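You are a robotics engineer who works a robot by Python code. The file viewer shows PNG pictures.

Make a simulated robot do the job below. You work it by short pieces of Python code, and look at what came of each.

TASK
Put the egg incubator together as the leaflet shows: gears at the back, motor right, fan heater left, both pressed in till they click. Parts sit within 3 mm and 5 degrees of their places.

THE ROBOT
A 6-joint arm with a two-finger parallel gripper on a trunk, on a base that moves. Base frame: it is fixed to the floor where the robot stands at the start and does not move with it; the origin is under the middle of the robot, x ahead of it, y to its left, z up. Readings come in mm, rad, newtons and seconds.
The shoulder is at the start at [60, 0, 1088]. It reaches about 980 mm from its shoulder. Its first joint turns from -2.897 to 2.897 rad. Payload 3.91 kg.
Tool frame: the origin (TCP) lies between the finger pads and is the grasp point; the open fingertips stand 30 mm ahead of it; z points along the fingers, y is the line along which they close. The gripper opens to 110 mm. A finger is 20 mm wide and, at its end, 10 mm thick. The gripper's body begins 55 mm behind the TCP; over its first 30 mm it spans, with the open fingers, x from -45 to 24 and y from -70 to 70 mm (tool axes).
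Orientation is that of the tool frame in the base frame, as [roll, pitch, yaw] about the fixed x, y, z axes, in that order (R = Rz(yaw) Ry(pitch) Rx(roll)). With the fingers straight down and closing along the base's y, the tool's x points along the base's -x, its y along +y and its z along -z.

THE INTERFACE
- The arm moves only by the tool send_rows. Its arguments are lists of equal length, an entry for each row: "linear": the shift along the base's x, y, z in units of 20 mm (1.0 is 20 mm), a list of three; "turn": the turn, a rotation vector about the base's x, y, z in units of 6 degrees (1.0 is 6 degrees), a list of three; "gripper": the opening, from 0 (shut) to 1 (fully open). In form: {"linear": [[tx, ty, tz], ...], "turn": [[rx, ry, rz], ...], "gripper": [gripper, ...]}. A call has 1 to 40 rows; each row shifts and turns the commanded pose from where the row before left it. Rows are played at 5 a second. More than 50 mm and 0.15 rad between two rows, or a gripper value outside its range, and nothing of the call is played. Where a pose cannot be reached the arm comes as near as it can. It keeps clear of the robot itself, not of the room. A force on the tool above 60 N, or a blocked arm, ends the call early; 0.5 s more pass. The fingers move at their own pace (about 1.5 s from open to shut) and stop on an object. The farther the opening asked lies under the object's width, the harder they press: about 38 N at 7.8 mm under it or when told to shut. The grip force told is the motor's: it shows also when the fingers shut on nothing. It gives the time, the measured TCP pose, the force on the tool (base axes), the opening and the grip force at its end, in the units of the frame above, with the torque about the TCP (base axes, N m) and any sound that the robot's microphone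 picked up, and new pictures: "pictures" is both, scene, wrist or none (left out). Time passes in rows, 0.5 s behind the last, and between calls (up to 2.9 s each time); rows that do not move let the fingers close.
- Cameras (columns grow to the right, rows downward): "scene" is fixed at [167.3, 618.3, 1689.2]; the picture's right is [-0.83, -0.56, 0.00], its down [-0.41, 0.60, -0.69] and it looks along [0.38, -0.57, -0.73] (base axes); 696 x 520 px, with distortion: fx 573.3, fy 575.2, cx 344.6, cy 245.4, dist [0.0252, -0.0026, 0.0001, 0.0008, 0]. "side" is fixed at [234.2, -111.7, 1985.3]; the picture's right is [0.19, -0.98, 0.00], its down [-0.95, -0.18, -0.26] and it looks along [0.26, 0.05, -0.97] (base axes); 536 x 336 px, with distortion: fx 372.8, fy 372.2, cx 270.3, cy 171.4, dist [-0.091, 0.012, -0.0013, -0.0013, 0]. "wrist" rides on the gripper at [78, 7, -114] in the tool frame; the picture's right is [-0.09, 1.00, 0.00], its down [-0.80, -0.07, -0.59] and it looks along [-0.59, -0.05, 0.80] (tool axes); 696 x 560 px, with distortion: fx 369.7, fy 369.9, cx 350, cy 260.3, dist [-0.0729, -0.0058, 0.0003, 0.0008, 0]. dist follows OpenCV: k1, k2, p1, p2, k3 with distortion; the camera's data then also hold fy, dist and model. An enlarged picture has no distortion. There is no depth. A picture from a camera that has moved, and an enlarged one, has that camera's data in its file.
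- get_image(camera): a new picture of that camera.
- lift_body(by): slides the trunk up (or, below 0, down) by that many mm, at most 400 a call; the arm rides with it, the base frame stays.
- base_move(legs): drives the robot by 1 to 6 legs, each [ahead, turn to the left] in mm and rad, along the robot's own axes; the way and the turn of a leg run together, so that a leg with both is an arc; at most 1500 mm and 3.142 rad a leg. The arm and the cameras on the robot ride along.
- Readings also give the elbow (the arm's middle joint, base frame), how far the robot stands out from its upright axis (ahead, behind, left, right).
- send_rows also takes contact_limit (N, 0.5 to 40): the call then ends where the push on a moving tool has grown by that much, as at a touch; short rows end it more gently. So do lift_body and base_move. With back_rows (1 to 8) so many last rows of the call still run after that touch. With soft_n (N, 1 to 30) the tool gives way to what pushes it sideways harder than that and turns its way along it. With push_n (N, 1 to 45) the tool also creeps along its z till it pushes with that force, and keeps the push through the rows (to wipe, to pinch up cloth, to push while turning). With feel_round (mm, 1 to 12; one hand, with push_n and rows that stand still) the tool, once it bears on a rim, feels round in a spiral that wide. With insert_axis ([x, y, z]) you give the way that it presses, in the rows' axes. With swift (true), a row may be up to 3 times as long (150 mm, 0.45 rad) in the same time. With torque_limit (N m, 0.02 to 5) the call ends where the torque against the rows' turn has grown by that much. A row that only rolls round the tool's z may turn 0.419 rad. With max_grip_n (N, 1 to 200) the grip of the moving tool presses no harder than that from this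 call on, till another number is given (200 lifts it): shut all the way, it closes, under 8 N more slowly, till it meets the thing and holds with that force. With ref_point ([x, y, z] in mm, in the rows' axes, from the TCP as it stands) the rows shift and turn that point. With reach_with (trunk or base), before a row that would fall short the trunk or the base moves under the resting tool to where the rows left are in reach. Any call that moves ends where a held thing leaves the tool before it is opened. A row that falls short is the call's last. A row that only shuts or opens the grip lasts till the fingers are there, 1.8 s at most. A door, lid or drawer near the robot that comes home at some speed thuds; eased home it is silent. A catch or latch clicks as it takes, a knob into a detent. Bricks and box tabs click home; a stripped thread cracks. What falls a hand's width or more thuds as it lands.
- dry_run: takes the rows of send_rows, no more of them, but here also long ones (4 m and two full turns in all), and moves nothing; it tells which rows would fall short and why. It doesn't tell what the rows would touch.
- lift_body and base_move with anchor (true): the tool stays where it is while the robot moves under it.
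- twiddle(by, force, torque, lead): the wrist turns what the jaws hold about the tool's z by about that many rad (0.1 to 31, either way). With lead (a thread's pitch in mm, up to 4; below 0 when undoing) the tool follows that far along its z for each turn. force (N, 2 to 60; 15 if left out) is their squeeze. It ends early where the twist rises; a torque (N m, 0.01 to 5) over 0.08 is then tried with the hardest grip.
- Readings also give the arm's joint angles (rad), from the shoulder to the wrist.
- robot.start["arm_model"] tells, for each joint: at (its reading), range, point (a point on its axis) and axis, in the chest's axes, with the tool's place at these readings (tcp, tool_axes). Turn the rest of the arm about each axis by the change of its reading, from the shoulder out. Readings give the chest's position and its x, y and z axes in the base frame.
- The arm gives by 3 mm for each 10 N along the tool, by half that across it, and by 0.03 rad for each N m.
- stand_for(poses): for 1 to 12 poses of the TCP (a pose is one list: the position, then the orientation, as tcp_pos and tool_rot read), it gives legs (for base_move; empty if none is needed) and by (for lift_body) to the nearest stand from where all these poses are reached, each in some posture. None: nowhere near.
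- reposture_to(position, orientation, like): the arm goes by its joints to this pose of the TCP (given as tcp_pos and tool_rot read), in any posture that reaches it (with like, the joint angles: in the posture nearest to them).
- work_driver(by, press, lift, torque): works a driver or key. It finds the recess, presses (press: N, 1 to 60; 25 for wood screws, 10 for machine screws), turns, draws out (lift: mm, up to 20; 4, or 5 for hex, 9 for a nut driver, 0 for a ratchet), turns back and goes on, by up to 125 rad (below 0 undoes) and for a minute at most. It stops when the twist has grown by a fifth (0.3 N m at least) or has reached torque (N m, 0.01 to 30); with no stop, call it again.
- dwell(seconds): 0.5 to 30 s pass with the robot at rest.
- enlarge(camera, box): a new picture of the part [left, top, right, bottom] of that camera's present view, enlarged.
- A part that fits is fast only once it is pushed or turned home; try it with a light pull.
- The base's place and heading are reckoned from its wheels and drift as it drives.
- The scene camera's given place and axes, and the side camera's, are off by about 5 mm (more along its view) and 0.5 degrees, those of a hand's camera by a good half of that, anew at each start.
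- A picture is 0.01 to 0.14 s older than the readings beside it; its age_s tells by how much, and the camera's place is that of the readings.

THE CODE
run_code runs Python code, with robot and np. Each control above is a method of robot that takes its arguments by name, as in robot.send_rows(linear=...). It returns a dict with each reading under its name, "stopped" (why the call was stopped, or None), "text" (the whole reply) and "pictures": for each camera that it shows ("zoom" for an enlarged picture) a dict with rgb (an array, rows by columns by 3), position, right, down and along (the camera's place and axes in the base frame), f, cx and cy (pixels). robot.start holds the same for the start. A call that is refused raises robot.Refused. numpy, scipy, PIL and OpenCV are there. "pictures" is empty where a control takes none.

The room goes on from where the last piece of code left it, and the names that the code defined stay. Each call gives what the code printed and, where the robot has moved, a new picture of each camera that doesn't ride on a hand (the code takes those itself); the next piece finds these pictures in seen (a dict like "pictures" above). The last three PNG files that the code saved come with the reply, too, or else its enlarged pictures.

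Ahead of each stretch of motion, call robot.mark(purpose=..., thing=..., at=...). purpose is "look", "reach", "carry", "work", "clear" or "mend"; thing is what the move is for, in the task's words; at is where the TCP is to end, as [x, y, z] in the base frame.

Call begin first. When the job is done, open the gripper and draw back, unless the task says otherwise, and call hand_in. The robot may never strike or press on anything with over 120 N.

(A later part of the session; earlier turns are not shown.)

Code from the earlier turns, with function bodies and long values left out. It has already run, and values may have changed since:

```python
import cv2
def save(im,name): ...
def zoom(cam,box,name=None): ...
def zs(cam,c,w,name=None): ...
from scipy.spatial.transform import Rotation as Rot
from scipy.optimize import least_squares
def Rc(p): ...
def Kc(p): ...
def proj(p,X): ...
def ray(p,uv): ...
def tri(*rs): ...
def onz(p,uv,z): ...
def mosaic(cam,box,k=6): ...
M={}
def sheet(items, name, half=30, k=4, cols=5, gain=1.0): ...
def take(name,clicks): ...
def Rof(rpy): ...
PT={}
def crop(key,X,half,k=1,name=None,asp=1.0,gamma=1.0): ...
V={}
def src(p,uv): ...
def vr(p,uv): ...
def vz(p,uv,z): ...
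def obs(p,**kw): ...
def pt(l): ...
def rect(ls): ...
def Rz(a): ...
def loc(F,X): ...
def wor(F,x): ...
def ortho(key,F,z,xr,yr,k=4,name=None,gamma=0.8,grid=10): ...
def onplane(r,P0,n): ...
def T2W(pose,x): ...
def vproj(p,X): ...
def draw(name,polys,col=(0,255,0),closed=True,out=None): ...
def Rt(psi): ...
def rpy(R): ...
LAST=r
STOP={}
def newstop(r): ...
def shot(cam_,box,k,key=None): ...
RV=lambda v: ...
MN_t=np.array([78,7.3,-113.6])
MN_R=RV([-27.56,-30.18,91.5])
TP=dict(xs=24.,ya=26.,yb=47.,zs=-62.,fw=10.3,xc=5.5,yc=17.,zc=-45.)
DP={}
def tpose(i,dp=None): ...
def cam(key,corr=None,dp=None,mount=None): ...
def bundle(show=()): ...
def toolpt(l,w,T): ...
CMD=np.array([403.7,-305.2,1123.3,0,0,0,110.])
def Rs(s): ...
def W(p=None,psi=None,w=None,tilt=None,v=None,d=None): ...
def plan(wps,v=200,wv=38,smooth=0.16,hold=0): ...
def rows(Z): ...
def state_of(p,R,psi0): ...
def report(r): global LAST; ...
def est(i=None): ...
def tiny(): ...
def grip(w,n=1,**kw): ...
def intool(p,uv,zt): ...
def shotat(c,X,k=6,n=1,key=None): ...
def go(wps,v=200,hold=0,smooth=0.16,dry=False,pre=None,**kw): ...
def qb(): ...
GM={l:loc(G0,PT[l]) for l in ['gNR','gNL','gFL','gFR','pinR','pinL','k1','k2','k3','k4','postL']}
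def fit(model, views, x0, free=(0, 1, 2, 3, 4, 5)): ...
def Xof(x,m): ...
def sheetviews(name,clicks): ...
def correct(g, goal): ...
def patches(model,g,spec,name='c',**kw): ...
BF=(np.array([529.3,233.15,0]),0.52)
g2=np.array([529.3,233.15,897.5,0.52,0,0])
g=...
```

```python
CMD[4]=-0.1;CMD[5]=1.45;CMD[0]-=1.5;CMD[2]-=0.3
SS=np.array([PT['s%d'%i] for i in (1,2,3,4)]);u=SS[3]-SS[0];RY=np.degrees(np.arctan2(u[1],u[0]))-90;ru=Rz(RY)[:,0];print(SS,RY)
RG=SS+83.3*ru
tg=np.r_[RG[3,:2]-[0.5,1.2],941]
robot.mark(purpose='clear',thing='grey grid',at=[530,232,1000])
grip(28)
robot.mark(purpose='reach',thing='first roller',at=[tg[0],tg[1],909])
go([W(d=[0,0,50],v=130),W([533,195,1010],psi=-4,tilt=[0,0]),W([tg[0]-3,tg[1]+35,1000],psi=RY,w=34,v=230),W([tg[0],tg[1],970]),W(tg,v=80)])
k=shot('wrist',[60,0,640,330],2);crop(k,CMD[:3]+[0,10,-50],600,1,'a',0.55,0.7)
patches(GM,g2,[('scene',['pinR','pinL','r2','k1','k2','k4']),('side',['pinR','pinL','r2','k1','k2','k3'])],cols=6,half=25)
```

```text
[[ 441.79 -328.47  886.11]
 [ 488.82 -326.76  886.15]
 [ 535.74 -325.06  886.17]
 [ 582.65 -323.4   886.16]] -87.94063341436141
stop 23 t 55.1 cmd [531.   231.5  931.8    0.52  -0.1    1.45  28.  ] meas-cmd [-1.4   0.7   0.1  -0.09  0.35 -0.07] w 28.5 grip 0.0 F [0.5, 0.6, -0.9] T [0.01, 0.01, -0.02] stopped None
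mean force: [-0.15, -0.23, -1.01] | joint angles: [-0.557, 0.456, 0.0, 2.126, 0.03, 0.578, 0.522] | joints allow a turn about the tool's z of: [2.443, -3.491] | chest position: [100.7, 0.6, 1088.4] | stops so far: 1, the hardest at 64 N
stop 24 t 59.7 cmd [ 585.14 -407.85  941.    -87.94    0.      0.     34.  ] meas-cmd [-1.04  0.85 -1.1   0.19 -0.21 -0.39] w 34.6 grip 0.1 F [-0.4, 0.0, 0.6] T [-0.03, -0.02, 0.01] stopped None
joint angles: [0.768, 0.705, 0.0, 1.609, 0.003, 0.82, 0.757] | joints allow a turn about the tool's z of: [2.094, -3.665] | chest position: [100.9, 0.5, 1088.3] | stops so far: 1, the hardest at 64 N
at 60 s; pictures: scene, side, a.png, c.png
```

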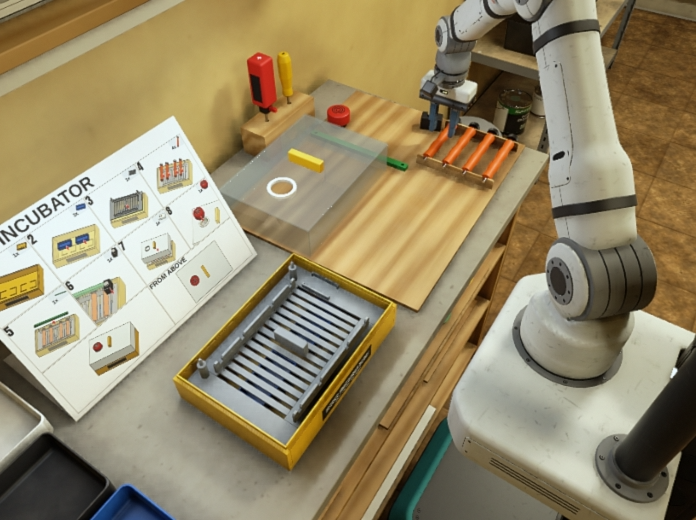

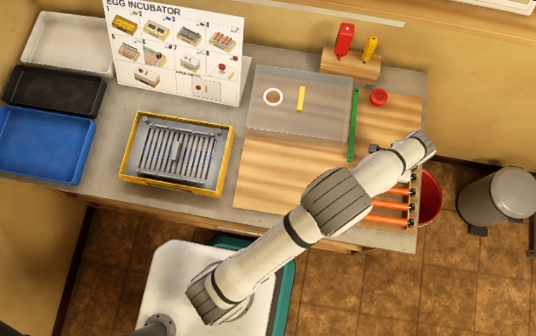

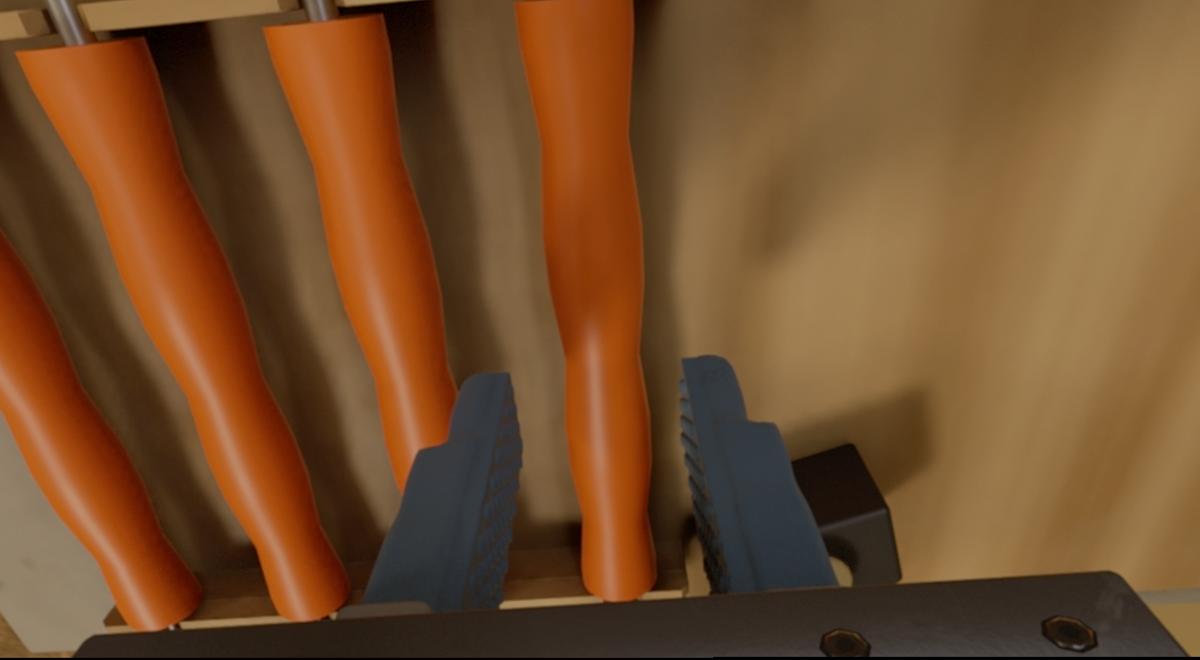

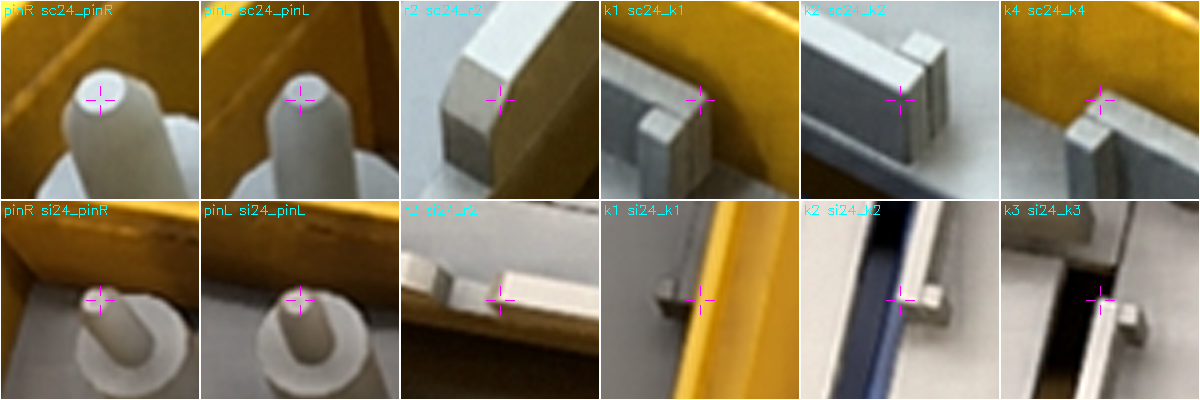

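```python
GP=fit(GM,sheetviews('c',[(101,92),(305,93),(501,80),(707,92),(906,90),(1101,90),(96,300),(297,299),(502,295),None,(899,302),(1099,295)]),g2)
RP=dict(r0=9.2,r1=2.0,h=72.3)
def roller_edges(key,X0):
    q=cam(key);im=q['rgb'].astype(np.float32);im=cv2.GaussianBlur(im,(0,0),1)
    f=(im[...,0]-1.65*im[...,1]-0.3*im[...,2])/(im[...,0]+12)
    uv=proj(q,X0).round().astype(int);H_,W_=f.shape
    uv=uv[(uv[:,0]>0)&(uv[:,0]<W_)&(uv[:,1]>0)&(uv[:,1]<H_)]
    m=((im[...,0]>1.75*im[...,1])&(im[...,0]>2.6*im[...,2])&(im[...,0]>25)).astype(np.uint8)
    m=cv2.morphologyEx(m,cv2.MORPH_OPEN,np.ones((5,5),np.uint8))
    n,L=cv2.connectedComponents(m);ids=set(L[uv[:,1],uv[:,0]])-{0};mm=np.isin(L,list(ids)).astype(np.uint8)
    cs,_=cv2.findContours(mm,cv2.RETR_EXTERNAL,cv2.CHAIN_APPROX_NONE);E=np.vstack([c[:,0] for c in cs])
    ok=cv2.erode((q['rgb'].sum(2)>3).astype(np.uint8),np.ones((13,13),np.uint8),borderValue=0)
    E=E[ok[E[:,1],E[:,0]]>0];return E[::max(1,len(E)//250)].astype(float)
def rays(q,E):
    d=np.c_[(E[:,0]-q['cx'])/q['f'],(E[:,1]-q['cy'])/q['f'],np.ones(len(E))]@Rc(q);return np.array(q['position']),d/np.linalg.norm(d,axis=1)[:,None]
def roller_res(x,o,D,rp):
    a=Rz(x[3])@np.array([np.cos(np.radians(x[4])),0,np.sin(np.radians(x[4]))]);w=o-x[:3]
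    Dp=D-np.outer(D@a,a);wp=w-(w@a)*a;t0=-(Dp@wp)/(Dp**2).sum(1)
    t=t0[:,None]+np.linspace(-22,22,221);Q=w+D[:,None]*t[...,None];s=Q@a;rad=np.linalg.norm(Q-s[...,None]*a,axis=2)
    return np.maximum(rad-rp['r0']-rp['r1']*np.abs(np.sin(np.pi*s/(rp['h']/1.5))),np.abs(s)-rp['h']).min(1)
def fit_roller(key,x0,free=(0,1,2,3,4),shape=False,name=None):
    x0=np.array(x0,float);a=Rz(x0[3])[:,0];b=Rz(x0[3])[:,1];E=roller_edges(key,[x0[:3]+a*s+b*t for s in range(-60,61,10) for t in (-4,4)]);o,D=rays(cam(key),E);free=list(free)
    def res(y):
        x=x0.copy();x[free]=y[:len(free)];return roller_res(x,o,D,dict(zip(RP,y[len(free):])) if shape else RP)
    y=np.r_[x0[free],list(RP.values()) if shape else []]
    def jac(y):
        return np.array([(res(y+0.15*e)-res(y-0.15*e))/0.3 for e in np.eye(len(y))]).T
    s=least_squares(res,y,jac,loss='soft_l1',f_scale=0.5);s=least_squares(res,s.x,jac,loss='cauchy',f_scale=0.15);x0[free]=s.x[:len(free)]
    if shape: RP.update(zip(RP,s.x[len(free):].tolist()));print(RP)
    P,R=tpose(M[key]['stop']);a=Rz(x0[3])@np.array([np.cos(np.radians(x0[4])),0,np.sin(np.radians(x0[4]))])
    print('roller',x0,'in tool',(x0[:3]-P)@R,np.degrees(a@R)[1:],'inl',(np.abs(s.fun)<0.3).mean().round(2),'med',np.median(np.abs(s.fun)).round(2))
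    if name:
        im=M[key]['rgb'].copy()
        for e,f in zip(E,s.fun): cv2.circle(im,tuple(e.astype(int)),2,(0,255,0) if abs(f)<0.3 else (255,0,255),-1)
        lo=E.min(0).astype(int);hi=E.max(0).astype(int);save(im[max(0,lo[1]-100):hi[1]+30,max(0,lo[0]-130):hi[0]+130],name+'.png')
    return x0,(x0[:3]-P)@R,a@R
x,xt,at=fit_roller('w24',np.r_[RG[3],RY,0],free=(0,1,3),shape=True,name='a')
for i in (3,2,1): fit_roller('w24',np.r_[RG[i],RY,0])
```

```text
fit [528.87 233.   898.94   0.54   0.05   0.4 ] res [-0.1 -0.3 -0.9 -0.2  0.8  0.8 -0.6 -0.7 -0.4 -0.2  0.8  0.7  0.6 -0.5  0.8 -0.1 -1.5  0.8 -0.  -0.6  0.1  1.3]
{'r0': 9.498680820693064, 'r1': 1.9956513445275068, 'h': 72.23028996531896}
roller [ 585.43 -406.62  886.16  -88.18    0.  ] in tool [ 0.55  0.99 53.74] [-0.43  0.23] inl 0.47 med 0.35
roller [ 585.45 -406.69  886.73  -88.24   -0.94] in tool [ 0.47  1.01 53.18] [-0.5   1.16] inl 0.47 med 0.35
roller [ 547.02 -403.54  908.93  -95.77  -19.76] in tool [  5.04 -37.12  30.71] [-7.65 19.53] inl 0.23 med 1.03
roller [ 547.15 -387.85  983.43 -123.    -37.36] in tool [ 20.41 -35.88 -43.85] [-26.51  34.74] inl 0.19 med 1.43
at 60 s; pictures: a.png
```

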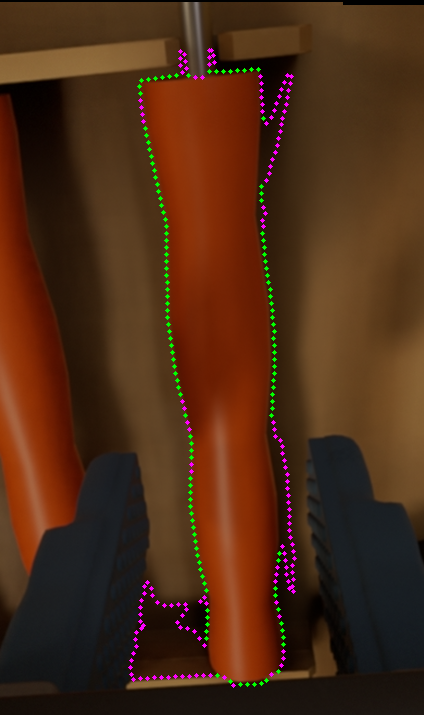

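```python
from scipy.ndimage import map_coordinates
def roller_edges(key,X0):
    q=cam(key);im=cv2.GaussianBlur(q['rgb'].astype(np.float32),(0,0),0.8)
    f=im[...,0]-1.5*im[...,1];H_,W_=f.shape
    uv=proj(q,X0).round().astype(int);uv=uv[(uv[:,0]>0)&(uv[:,0]<W_)&(uv[:,1]>0)&(uv[:,1]<H_)]
    th=0.4*np.percentile(f[uv[:,1],uv[:,0]],60)
    m=cv2.morphologyEx((f>th).astype(np.uint8),cv2.MORPH_OPEN,np.ones((3,3),np.uint8))
    n,L=cv2.connectedComponents(m);ids=set(L[uv[:,1],uv[:,0]])-{0};mm=np.isin(L,list(ids)).astype(np.uint8)
    mm=cv2.morphologyEx(mm,cv2.MORPH_CLOSE,np.ones((15,15),np.uint8))
    cs,_=cv2.findContours(mm,cv2.RETR_EXTERNAL,cv2.CHAIN_APPROX_NONE);E=np.vstack([c[:,0] for c in cs])
    ok=cv2.erode((q['rgb'].sum(2)>3).astype(np.uint8),np.ones((13,13),np.uint8),borderValue=0)
    E=E[ok[E[:,1],E[:,0]]>0];E=E[::max(1,len(E)//250)]
    b=cv2.GaussianBlur(mm.astype(np.float32),(0,0),2.5);gy,gx=np.gradient(b);N=-np.c_[gx[E[:,1],E[:,0]],gy[E[:,1],E[:,0]]];N/=np.linalg.norm(N,axis=1)[:,None]+1e-9
    t=np.arange(-4,4.01,0.25);Q=E[:,None]+N[:,None]*t[None,:,None];v=map_coordinates(f,[Q[...,1],Q[...,0]],order=1)
    gd=np.clip(-np.diff(v,axis=1),0,None)**2;tm=(gd*(t[1:]+t[:-1])/2).sum(1)/(gd.sum(1)+1e-9)
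    return E+N*tm[:,None]
x,xt,at=fit_roller('w24',np.r_[RG[3],RY,0],free=(0,1,3),shape=True,name='a')
for i in (3,2,1): fit_roller('w24',np.r_[RG[i],RY,0])
print(RG)
```

```text
{'r0': 8.80043212404859, 'r1': 2.1231653070768726, 'h': 71.89108525359772}
roller [ 585.19 -406.63  886.16  -88.12    0.  ] in tool [ 0.54  0.75 53.74] [-0.37  0.23] inl 1.0 med 0.07
roller [ 585.18 -406.62  886.08  -88.12    0.15] in tool [ 0.56  0.74 53.82] [-0.36  0.08] inl 1.0 med 0.07
roller [ 538.33 -408.17  886.54  -88.14   -0.25] in tool [  0.83 -46.14  53.05] [-0.39  0.48] inl 0.88 med 0.06
roller [ 491.53 -409.79  886.64  -88.17   -0.16] in tool [  1.05 -92.96  52.65] [-0.42  0.39] inl 1.0 med 0.07
[[ 444.78 -411.72  886.11]
 [ 491.81 -410.01  886.15]
 [ 538.73 -408.3   886.17]
 [ 585.64 -406.65  886.16]]
at 60 s; pictures: a.png
```

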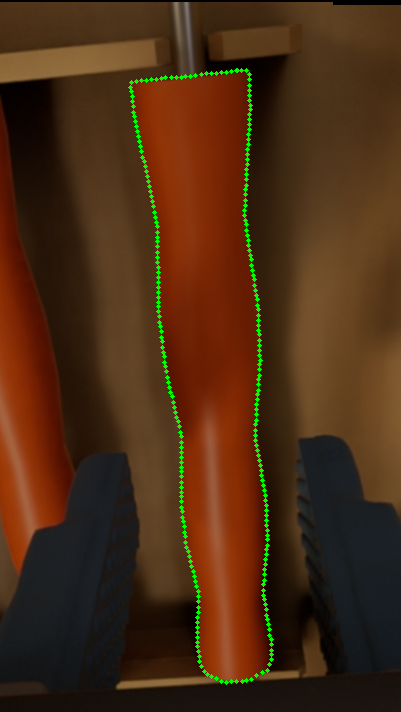

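```python
def grab_roller(xt,at,zt=23,dx=0):
    P,R=tpose(len(STOP)-1);d=R@(xt-[dx,0,zt]);assert np.linalg.norm(d[:2])<4+abs(dx)
    r=go([W(d=[d[0],d[1],-8],w=32),W(d=[0,0,d[2]+8])],v=60,smooth=0.08,contact_limit=6)
    if not r['stopped']: grip(13,1)
    return r
x,xt,at=fit_roller('w24',np.r_[RG[3],RY,0])
grab_roller(xt,at)
k=shot('wrist',[180,0,520,330],2);x,xt,at=fit_roller(k,np.r_[RG[3],RY,0],name='a')
```

```text
roller [ 585.18 -406.62  886.08  -88.12    0.15] in tool [ 0.56  0.74 53.82] [-0.36  0.08] inl 1.0 med 0.07
stop 25 t 61.6 cmd [ 586.07 -407.38  910.18  -87.94    0.      0.     32.  ] meas-cmd [ 0.63 -0.22  0.72  0.02 -0.21 -0.5 ] w 31.6 grip 0.1 F [-0.2, 0.8, 0.8] T [-0.02, 0.0, 0.0] stopped None
joint angles: [0.763, 0.752, 0.0, 1.616, 0.003, 0.766, 0.768] | joints allow a turn about the tool's z of: [2.094, -3.665] | chest position: [100.8, 0.6, 1088.3] | stops so far: 1, the hardest at 64 N
stop 26 t 62.8 cmd [ 586.07 -407.38  910.18  -87.94    0.      0.     13.  ] meas-cmd [ 0.53 -0.22  0.32  0.07 -0.16 -0.27] w 19.9 grip 37.9 F [-0.5, 0.4, 0.6] T [0.0, -0.02, -0.01] stopped None
mean force: [-0.47, 0.33, 0.04] | joint angles: [0.763, 0.754, 0.0, 1.614, 0.002, 0.766, 0.768] | joints allow a turn about the tool's z of: [2.094, -3.665] | chest position: [100.8, 0.6, 1088.3] | stops so far: 1, the hardest at 64 N
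roller [ 586.64 -408.88  886.87  -87.92    0.17] in tool [-1.21 -0.12 23.63] [-0.05  0.  ] inl 0.82 med 0.08
at 63 s; pictures: scene, side, a.png
```

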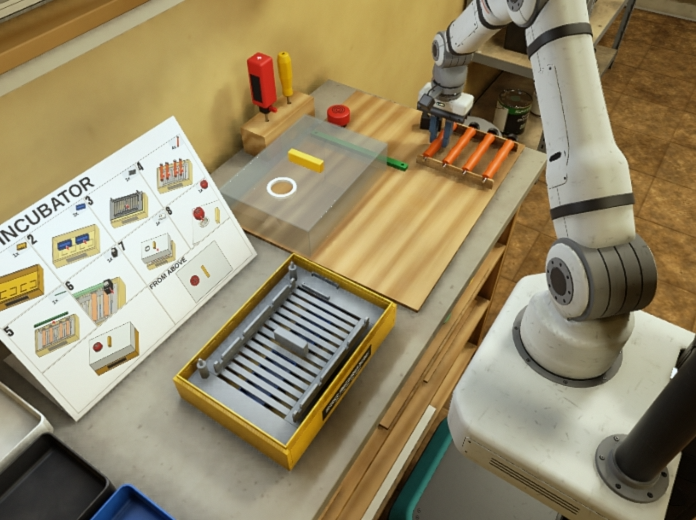

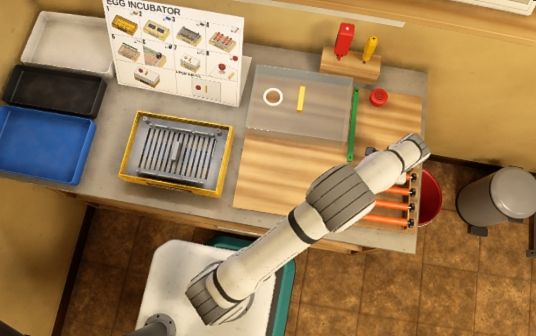

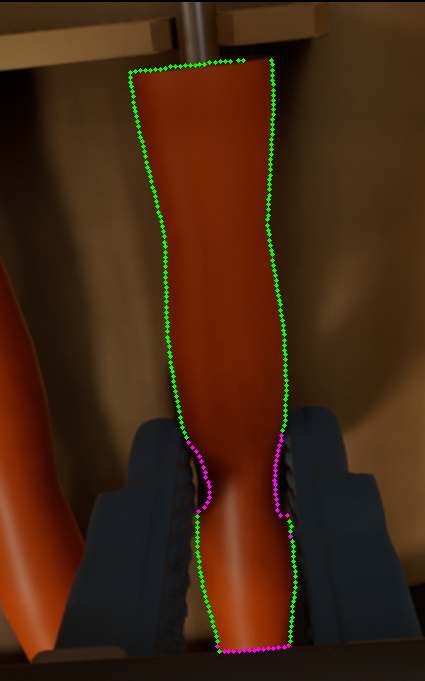

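```python
GP[4:]=0;GF=(GP[:3].copy(),GP[3])
OFF=np.array([-1.5,0.8,-0.3])
def carry_roller(yn,xt,name,dpsi=0):
    goal=wor(GF,[-6.2,yn,14.5]);tg=goal-Rt(GF[1])@xt-OFF
    robot.mark(purpose='carry',thing=name,at=tg.tolist())
    p=CMD[:3].copy()
    return go([W(d=[0,0,40],v=100),W([p[0],p[1]+40,1005],psi=CMD[3]+3),W([tg[0],tg[1]-35,1008],psi=GF[1]+dpsi,v=230),W([tg[0],tg[1],985]),W(tg+[0,0,17],v=60)],hold=1)
NM={}
for j,yn in enumerate([90.5,38.2,-38.2,-90.5]):
    for s,sn in [(1,'l'),(-1,'r')]:
        NM['F%d%s'%(j,sn)]=np.array([-80.1,yn+s*5.6,22.5]);NM['R%d%s'%(j,sn)]=np.array([67.7,yn+s*5.6,22.5])
def look_roller(xt):
    i=len(STOP)-1;k=shot('wrist',[0,0,696,330],2);P,R=tpose(i)
    x,xt,at=fit_roller(k,np.r_[P+R@xt,GF[1],0])
    crop(k,P+R@[42,0,25],700,0.9,'a',0.5,0.65)
    k2=shotat('scene',P+[0,0,0],n=1.6);crop(k2,P+[0,0,0],400,1.3,'b',0.85,0.8)
    for n in 'ab': draw(n,[[wor(GF,m)] for m in NM.values()])
    return x,xt,at
carry_roller(90.5,xt,'first roller');x,xt,at=look_roller(xt)
```

```text
stop 27 t 68.1 cmd [522.11 322.75 954.37   0.54   0.     0.    13.  ] meas-cmd [-1.31  0.25  2.33  0.07  0.55 -0.17] w 19.9 grip 37.8 F [0.1, -0.3, -0.4] T [-0.03, 0.03, 0.01] stopped None
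joint angles: [-0.731, 0.483, 0.0, 1.974, 0.009, 0.677, 0.712] | joints allow a turn about the tool's z of: [2.269, -3.665] | chest position: [100.9, 0.7, 1088.3] | stops so far: 1, the hardest at 64 N
roller [521.49 323.14 933.42   0.61  -0.22] in tool [-0.62 -0.09 23.28] [-0.    0.39] inl 0.81 med 0.07
at 68 s; pictures: scene, side, a.png, b.png
```

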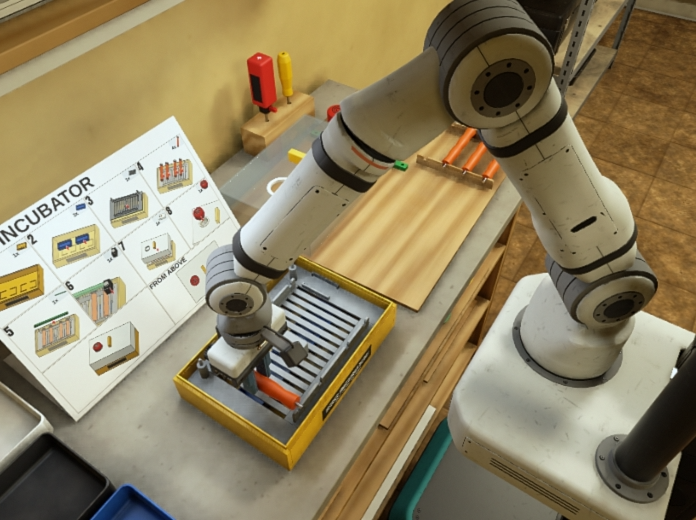

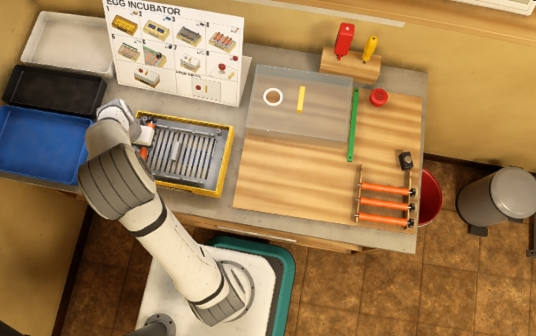

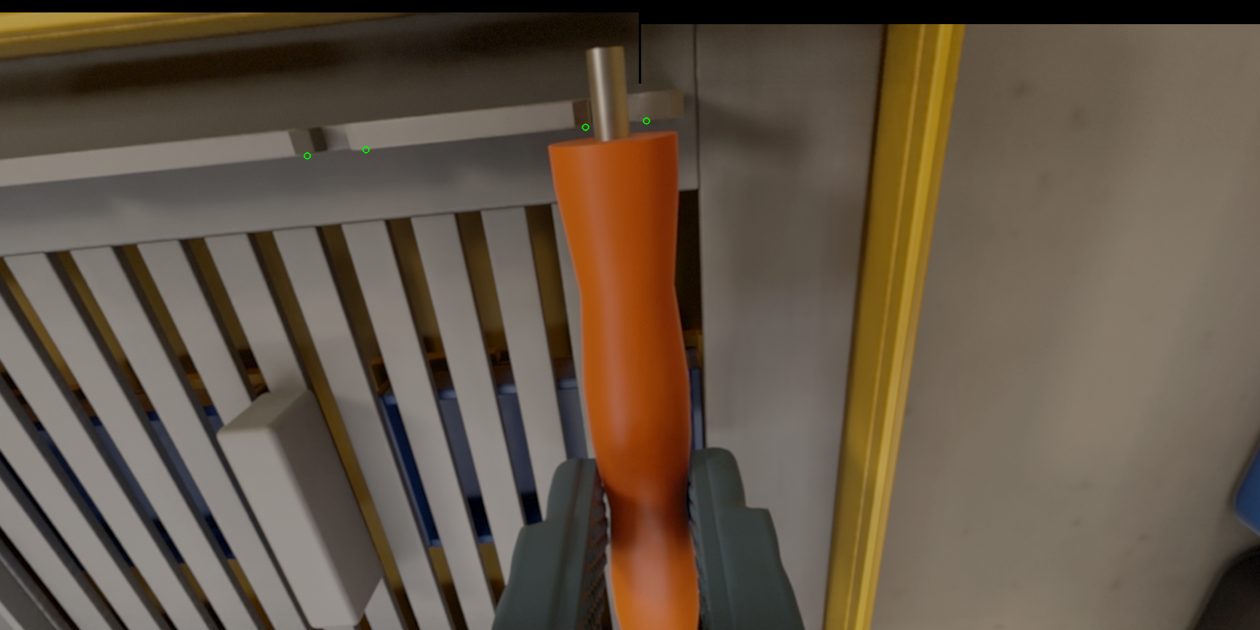

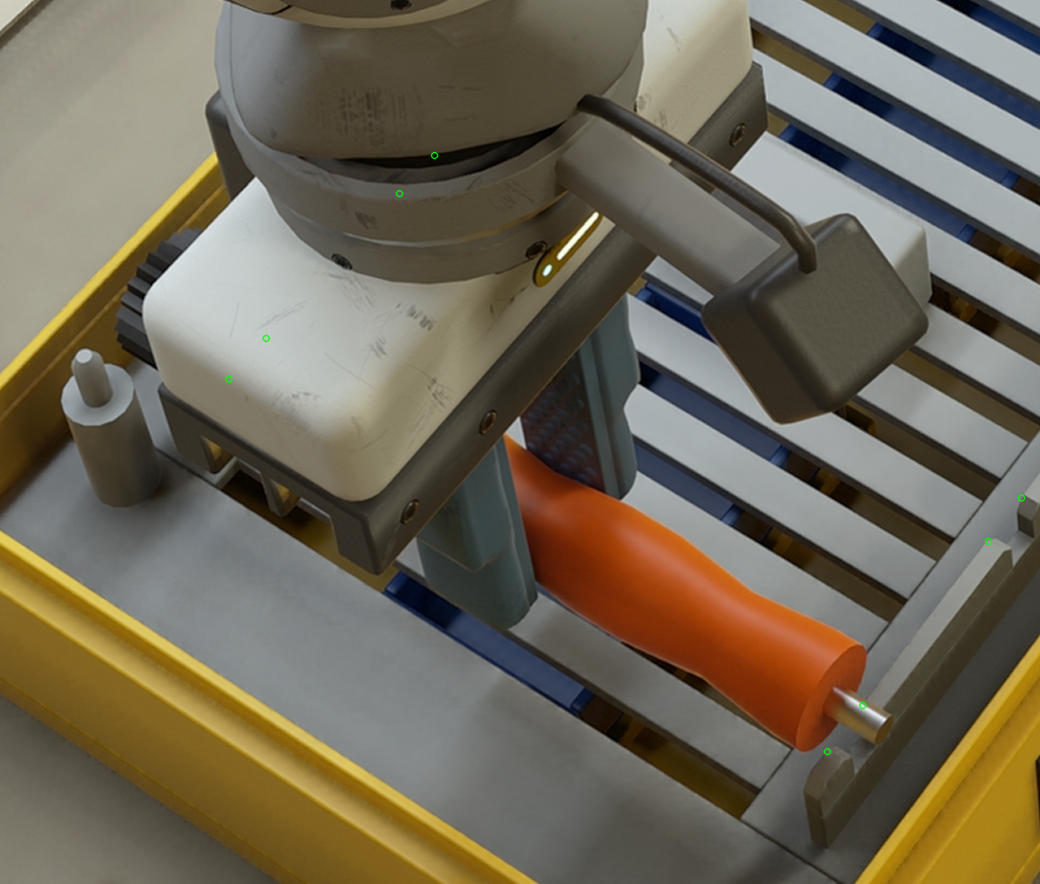

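```python
def localize(views,WP=None):
    i=len(STOP)-1;vs=[(V[n] if isinstance(n,str) else n,d) for n,d in views]
    def wp(l): return WP[l] if WP and l in WP else (wor(GF,NM[l]) if l in NM else (wor(GF,GM[l]) if l in GM else PT[l]))
    s=np.array([.8,.8,.8,.08,.08,.08])
    def res(d):
        P,R=tpose(i,{i:d});r=[d/s]
        if 'cp' in STOP[i]: r+=[(P+R@MN_t-STOP[i]['cp'])/s[:3],Rot.from_matrix(R@MN_R@STOP[i]['cR'].T).as_rotvec(degrees=True)/s[3:]]
        for p,c in vs:
            e=proj(cam(p['src'],dp={i:d}),[T2W((P,R),toolpt(l,STOP[i]['w'],TP)) if l[0]=='T' else wp(l) for l in c])-np.array([src(p,uv) for uv in c.values()])
            r.append(e.ravel()/(1.8 if p['cam']=='wrist' else 0.7))
        return np.concatenate(r)
    o=least_squares(res,np.zeros(6),loss='soft_l1',f_scale=2);DP[i]=o.x;e=est();print('dp',o.x,'res',np.round(o.fun[12:],1),'est-cmd',e-CMD[:6]);return e
def roller_off(yn,xt,at):
    P,R=tpose(len(STOP)-1);c=loc(GF,P+R@xt);a=(R@at)@Rz(GF[1]);print('roller in grid',c,'yaw,pitch',np.degrees(a[1:]))
    return Rz(GF[1])@(np.array([-6.2,yn,14.5])-c)
def lower_roller(d):
    assert np.linalg.norm(d[:2])<4
    return go([W(d=[d[0],d[1],-4],v=12),W(d=[0,0,d[2]+7],v=18),W(d=[0,0,-5],v=7)],smooth=0.08,contact_limit=3)
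localize([('a',dict(F1r=(299,154),F1l=(360,147),F0r=(579,127))),('b',dict(TS4=(410,511),TS3=(488,422),TS1=(739,133)))])
print('shaft end',loc(GF,tri(vr('a',(605,47)),vr('b',(884,729)))[0]))
d=roller_off(90.5,xt,at);print(d);z0=CMD[2]+d[2]
lower_roller(d);print('z above seat',CMD[2]-z0)
k=shot('wrist',[180,0,520,330],2);P,R=tpose(len(STOP)-1);fit_roller(k,np.r_[P+R@xt,GF[1],0]);crop(k,P+R@[65,0,25],250,1,'a',0.7,0.65)
k=shotat('scene',wor(GF,[-70,90,15]));crop(k,wor(GF,[-70,90,15]),130,2,'b',0.8,0.7);
```

```text
dp [ 0.17  0.99 -0.64  0.03  0.02  0.05] res [ 0.6  0.5 -0.6  1.1  0.4 -0.5  0.3 -1.   0.  -1.1 -1.2  1.8] est-cmd [-1.13  1.24  1.69  0.12  0.58 -0.14]
shaft end [-90.44  91.18  33.96]
roller in grid [-6.36 91.2  33.84] yaw,pitch [ 0.12 -0.24]
[  0.17  -0.7  -19.34]
stop 28 t 70.2 cmd [522.27 322.05 939.     0.54   0.     0.    13.  ] meas-cmd [-1.97  1.55  0.    0.07  0.55 -0.28] w 19.9 grip 37.7 F [0.7, -0.2, 0.8] T [0.03, 0.06, -0.02] stopped stopped in row 8: the force on the tool changed by as much as was asked; the commanded pose now lies on the row's line, as far along as the tool got
joint angles: [-0.733, 0.515, 0.0, 1.984, 0.007, 0.635, 0.714] | joints allow a turn about the tool's z of: [2.269, -3.665] | chest position: [100.7, 0.6, 1088.3] | stops so far: 1, the hardest at 64 N | stopped in row 8: the force on the tool changed by as much as was asked; the commanded pose now lies on the row's line, as far along as the tool got
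z above seat 3.966838254944264
roller [521.76 323.64 914.75   0.58  -0.22] in tool [-1.34 -0.21 24.26] [-0.03  0.5 ] inl 0.81 med 0.09
at 70 s; pictures: scene, side, a.png, b.png
```

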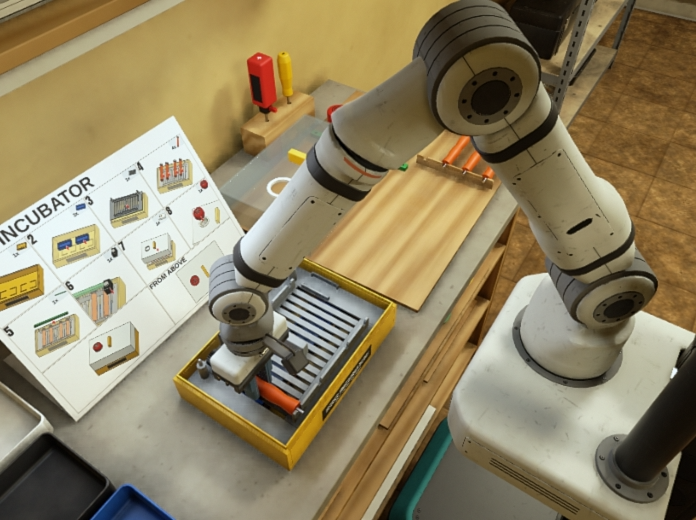

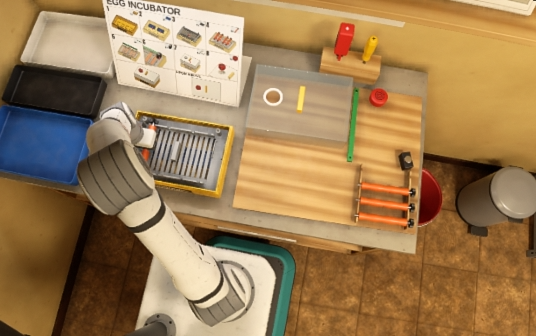

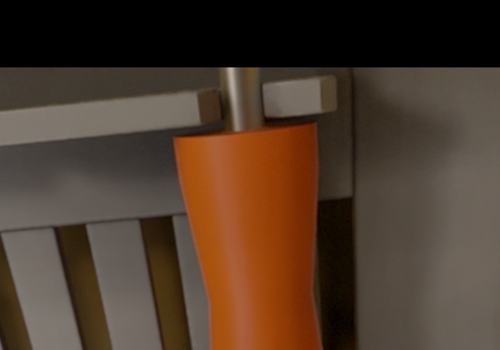

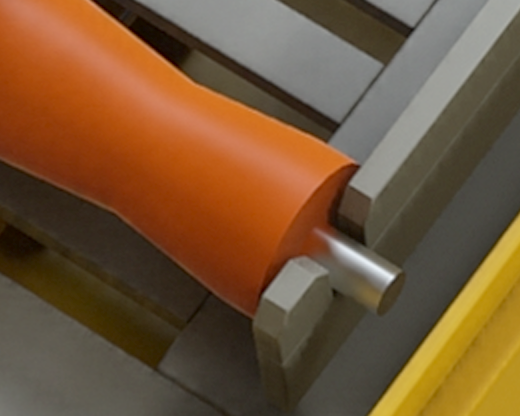

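```python
print(loc(GF,onplane(vr('b',(390,293)),wor(GF,[-90.4,0,0]),Rz(GF[1])[:,0])))
def next_roller(i,prev,name,off=(0,0)):
    tg=np.r_[RG[i,:2]-[-0.3,0.6]+off,941];p=CMD[:3].copy()
    robot.mark(purpose='clear',thing=prev,at=[p[0],p[1],1000])
    grip(29)
    robot.mark(purpose='reach',thing=name,at=[tg[0],tg[1],909])
    go([W(d=[0,0,45],v=120),W([p[0],p[1]-40,1003],psi=-4),W([tg[0],tg[1]+35,995],psi=RY-0.3,w=34,v=230),W([tg[0],tg[1],970]),W(tg,v=80)])
    k=shot('wrist',[180,0,520,330],2);return fit_roller(k,np.r_[RG[i],RY,0],name='a')
def view_base():
    k=shot('side',[112,105,243,200],4);crop(k,wor(GF,[0,0,10]),250,2,'b',0.75,0.75)
x,xt,at=next_roller(2,'first roller','second roller');view_base()
```

```text
[-90.4   90.84  15.99]
stop 29 t 70.7 cmd [522.27 322.05 939.     0.54   0.     0.    29.  ] meas-cmd [-1.97  1.65 -0.2   0.07  0.55 -0.28] w 28.9 grip 0.1 F [0.7, -0.8, 0.2] T [0.01, -0.01, -0.04] stopped None
mean force: [0.03, -0.16, -0.07] | joint angles: [-0.733, 0.515, 0.0, 1.983, 0.007, 0.635, 0.712] | joints allow a turn about the tool's z of: [2.269, -3.665] | chest position: [100.8, 0.7, 1088.3] | stops so far: 1, the hardest at 64 N
stop 30 t 75.7 cmd [ 539.03 -408.9   941.    -88.24    0.      0.     34.  ] meas-cmd [-1.13 -0.5   2.2  -0.03 -0.22 -0.44] w 34.8 grip 0.1 F [0.4, 0.2, 0.1] T [-0.01, -0.02, 0.0] stopped None
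joint angles: [0.829, 0.639, 0.0, 1.73, 0.005, 0.766, 0.707] | joints allow a turn about the tool's z of: [2.269, -3.665] | chest position: [100.8, 0.5, 1088.3] | stops so far: 1, the hardest at 64 N
roller [ 539.18 -409.08  886.41  -87.94    0.27] in tool [ 0.51  0.86 56.8 ] [ 0.33 -0.04] inl 1.0 med 0.06
at 76 s; pictures: scene, side, a.png, b.png
```

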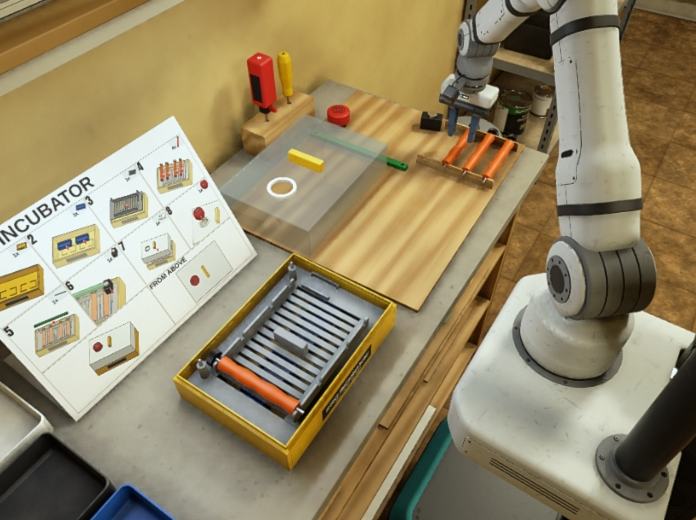

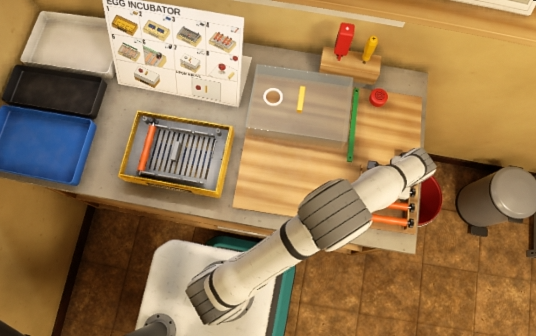

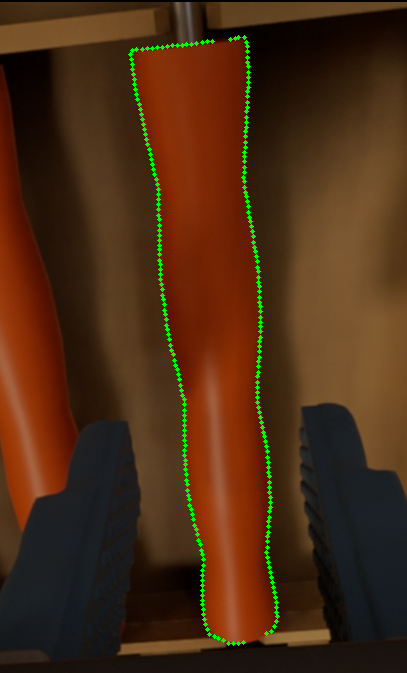

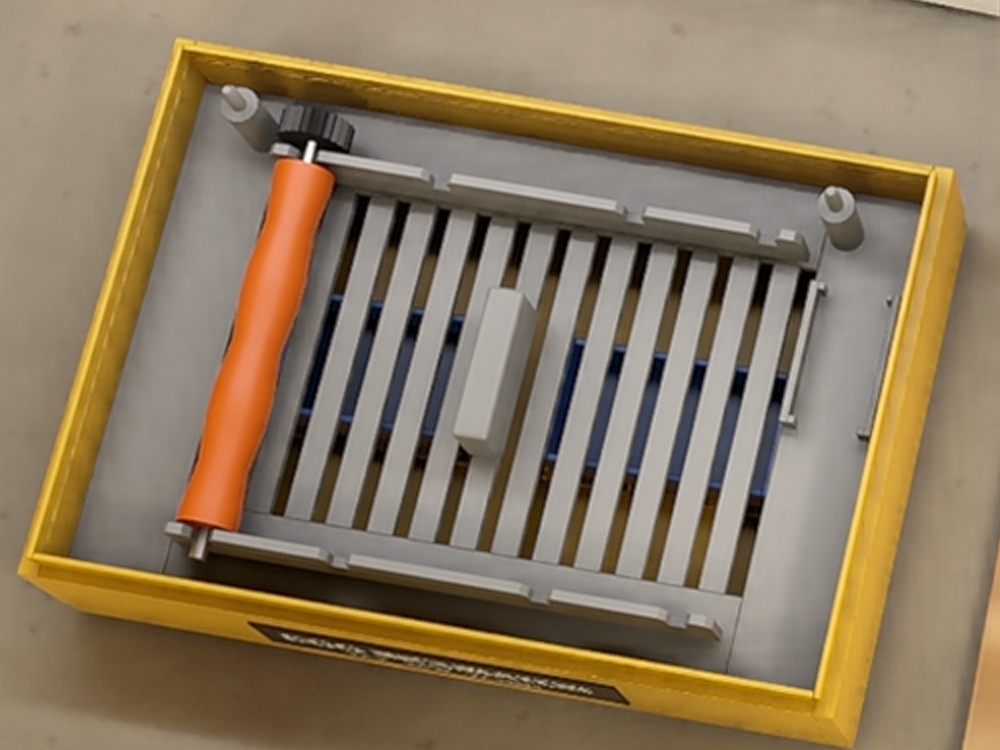

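```python
CMD[2]+=2.0;OFF=np.array([-1.1,1.2,-1.5])
def roller_off(yn,xt,at):
    P,R=tpose(len(STOP)-1);c=loc(GF,P+R@xt);a=(R@at)@Rz(GF[1]);print('roller in grid',c,'yaw,pitch',np.degrees(a[1:]))
    return Rz(GF[1])@(np.array([-6.2,yn,16])-c)
r=grab_roller(xt,at)
k=shot('wrist',[180,0,520,330],2);x,xt,at=fit_roller(k,np.r_[RG[2],RY,0])
assert not r['stopped'] and 19<LAST['gripper_width']<21 and np.abs(xt-[0,0,23]).max()<3
carry_roller(38.2,xt,'second roller');x,xt,at=look_roller(xt)
```

```text
stop 31 t 77.8 cmd [ 540.14 -408.5   909.21  -88.24    0.      0.     32.  ] meas-cmd [-1.14 -0.   -0.81 -0.03 -0.22 -0.44] w 31.9 grip 0.0 F [-0.2, -0.5, 1.1] T [0.05, -0.01, -0.01] stopped None
joint angles: [0.824, 0.696, 0.0, 1.738, 0.005, 0.7, 0.712] | joints allow a turn about the tool's z of: [2.269, -3.665] | chest position: [100.8, 0.5, 1088.3] | stops so far: 1, the hardest at 64 N
stop 32 t 79.2 cmd [ 540.14 -408.5   909.21  -88.24    0.      0.     13.  ] meas-cmd [-1.04 -0.1  -0.61 -0.03 -0.22 -0.44] w 20.0 grip 37.4 F [0.3, -0.1, -0.4] T [0.03, 0.03, 0.0] stopped None
mean force: [0.07, 0.01, 0.1] | joint angles: [0.824, 0.696, 0.0, 1.738, 0.005, 0.702, 0.71] | joints allow a turn about the tool's z of: [2.269, -3.665] | chest position: [100.8, 0.6, 1088.3] | stops so far: 1, the hardest at 64 N
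roller [ 539.19 -410.02  886.89  -88.      0.11] in tool [-1.33 -0.12 21.72] [0.27 0.12] inl 0.82 med 0.09
stop 33 t 84.3 cmd [522.07 270.05 953.65   0.54   0.     0.    13.  ] meas-cmd [-3.17  2.05  0.65 -0.21  0.32 -0.51] w 20.0 grip 37.8 F [0.4, 0.2, -0.4] T [0.01, 0.03, -0.01] stopped None
joint angles: [-0.649, 0.424, 0.0, 2.093, 0.002, 0.613, 0.642] | joints allow a turn about the tool's z of: [2.269, -3.665] | chest position: [100.8, 0.6, 1088.3] | stops so far: 1, the hardest at 64 N
roller [519.83 272.04 933.41   0.54   0.56] in tool [-0.74 -0.18 20.89] [ 0.22 -0.05] inl 0.78 med 0.08
at 84 s; pictures: scene, side, a.png, b.png
```

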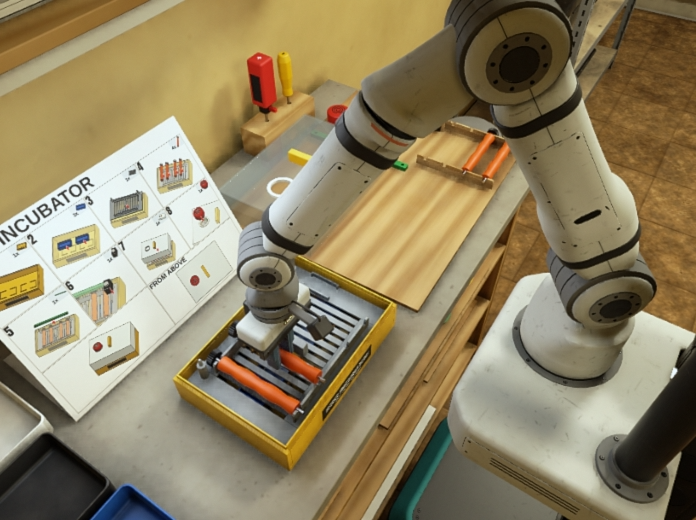

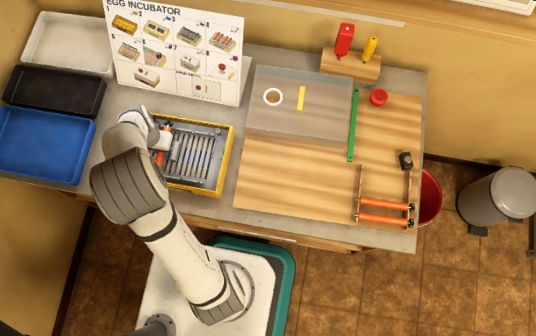

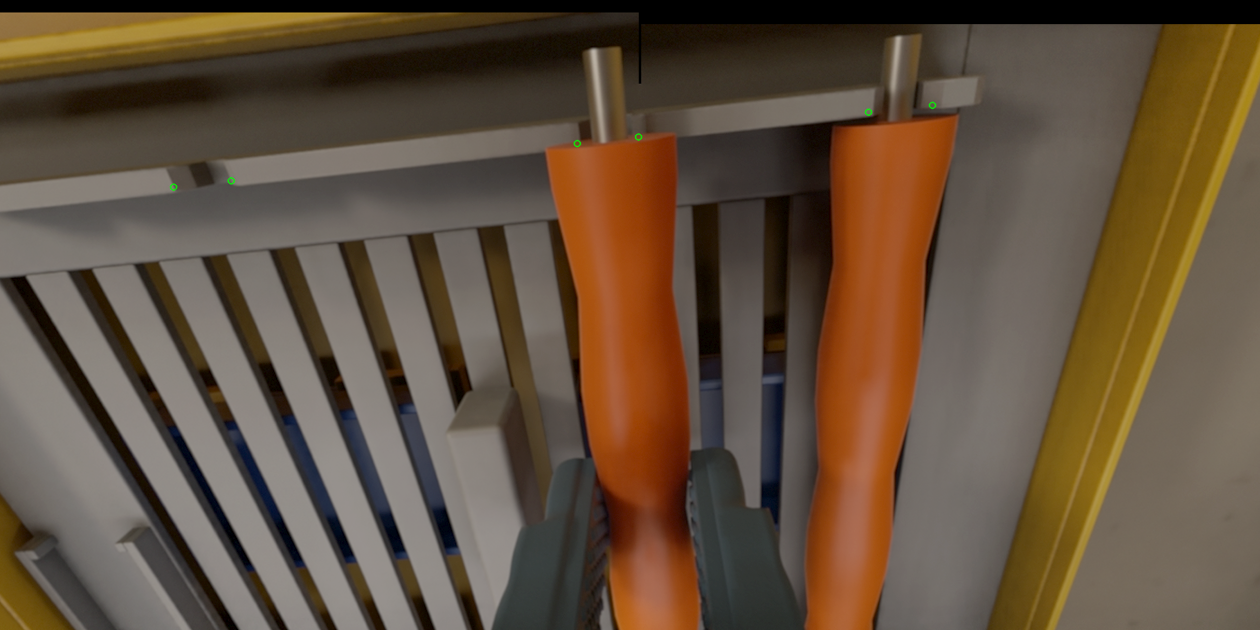

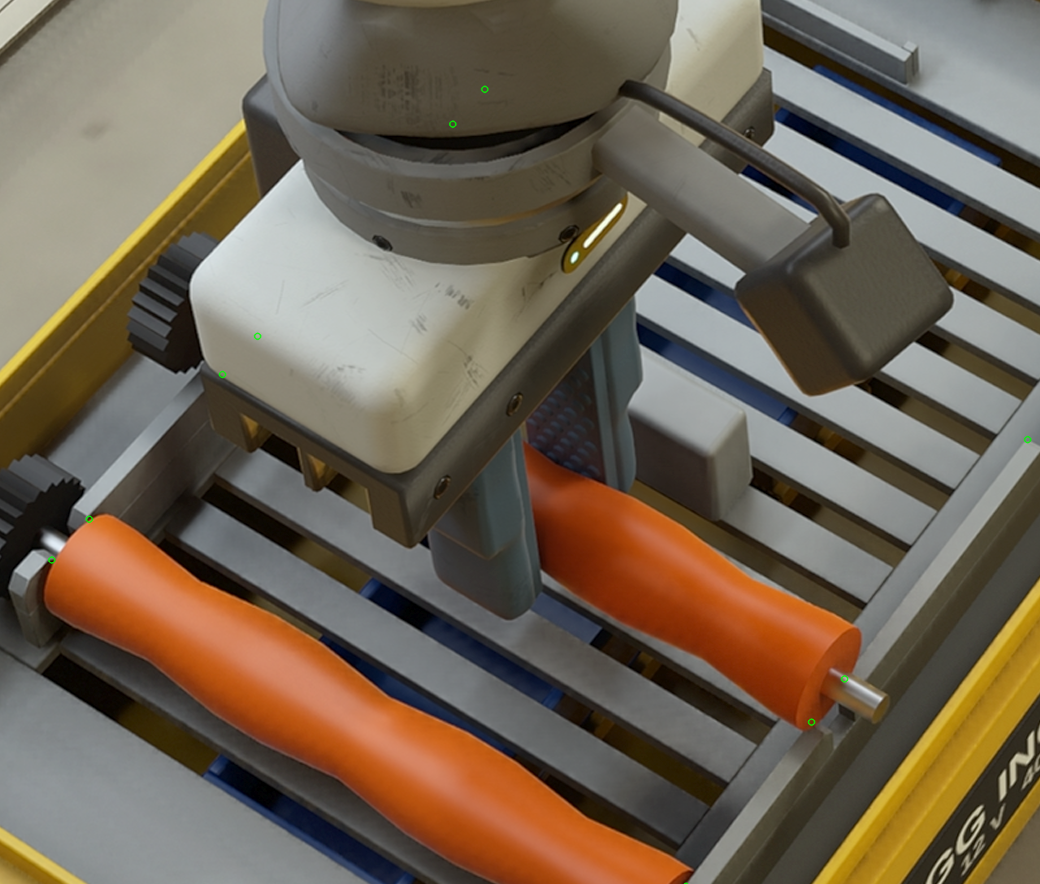

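```python
localize([('a',dict(F2r=(175,190),F2l=(235,184),F0r=(871,115),F0l=(934,108))),('b',dict(TS4=(442,487),TS3=(514,404)))])
print('shaft end',loc(GF,tri(vr('a',(602,47)),vr('b',(881,710)))[0]))
def seat_roller(yn,xt,at):
    d=roller_off(yn,xt,at);print(d);z0=CMD[2]+d[2]
    lower_roller(d);print('z above seat',CMD[2]-z0)
    k=shot('wrist',[180,0,520,330],2);P,R=tpose(len(STOP)-1);x=fit_roller(k,np.r_[P+R@xt,GF[1],0])[0];print(loc(GF,x[:3]));crop(k,P+R@[65,0,25],250,1,'a',0.7,0.65)
    k=shotat('scene',wor(GF,[-70,yn,15]));crop(k,wor(GF,[-70,yn,15]),130,2,'b',0.8,0.7);draw('b',[[wor(GF,[-90.4,yn,16])]])
seat_roller(38.2,xt,at)
```

```text
dp [-0.62 -0.56 -0.4   0.1  -0.03  0.01] res [ 0.4  0.3 -1.   0.1  0.   0.4  0.6  0.5 -0.4 -0.6 -0.3 -0.1] est-cmd [-3.79  1.49  0.24 -0.21  0.42 -0.54]
shaft end [-93.43  38.79  32.12]
roller in grid [-9.28 38.6  34.07] yaw,pitch [0.01 0.59]
[  3.09  -0.37 -18.07]
stop 34 t 86.7 cmd [525.16 269.68 938.31   0.54   0.     0.    13.  ] meas-cmd [-3.06  0.72 -0.01 -0.21  0.32 -0.4 ] w 20.0 grip 37.5 F [0.3, -0.4, 1.2] T [-0.01, 0.13, 0.02] stopped stopped in row 9: the force on the tool changed by as much as was asked; the commanded pose now lies on the row's line, as far along as the tool got
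joint angles: [-0.644, 0.461, 0.0, 2.091, 0.003, 0.579, 0.634] | joints allow a turn about the tool's z of: [2.269, -3.665] | chest position: [100.8, 0.6, 1088.3] | stops so far: 1, the hardest at 64 N | stopped in row 9: the force on the tool changed by as much as was asked; the commanded pose now lies on the row's line, as far along as the tool got
z above seat 2.723683357567893
roller [523.66 270.36 916.34   0.56   0.12] in tool [-1.41 -0.17 21.97] [0.24 0.28] inl 0.82 med 0.09
[-4.86 37.41 17.4 ]
at 87 s; pictures: scene, side, a.png, b.png
```

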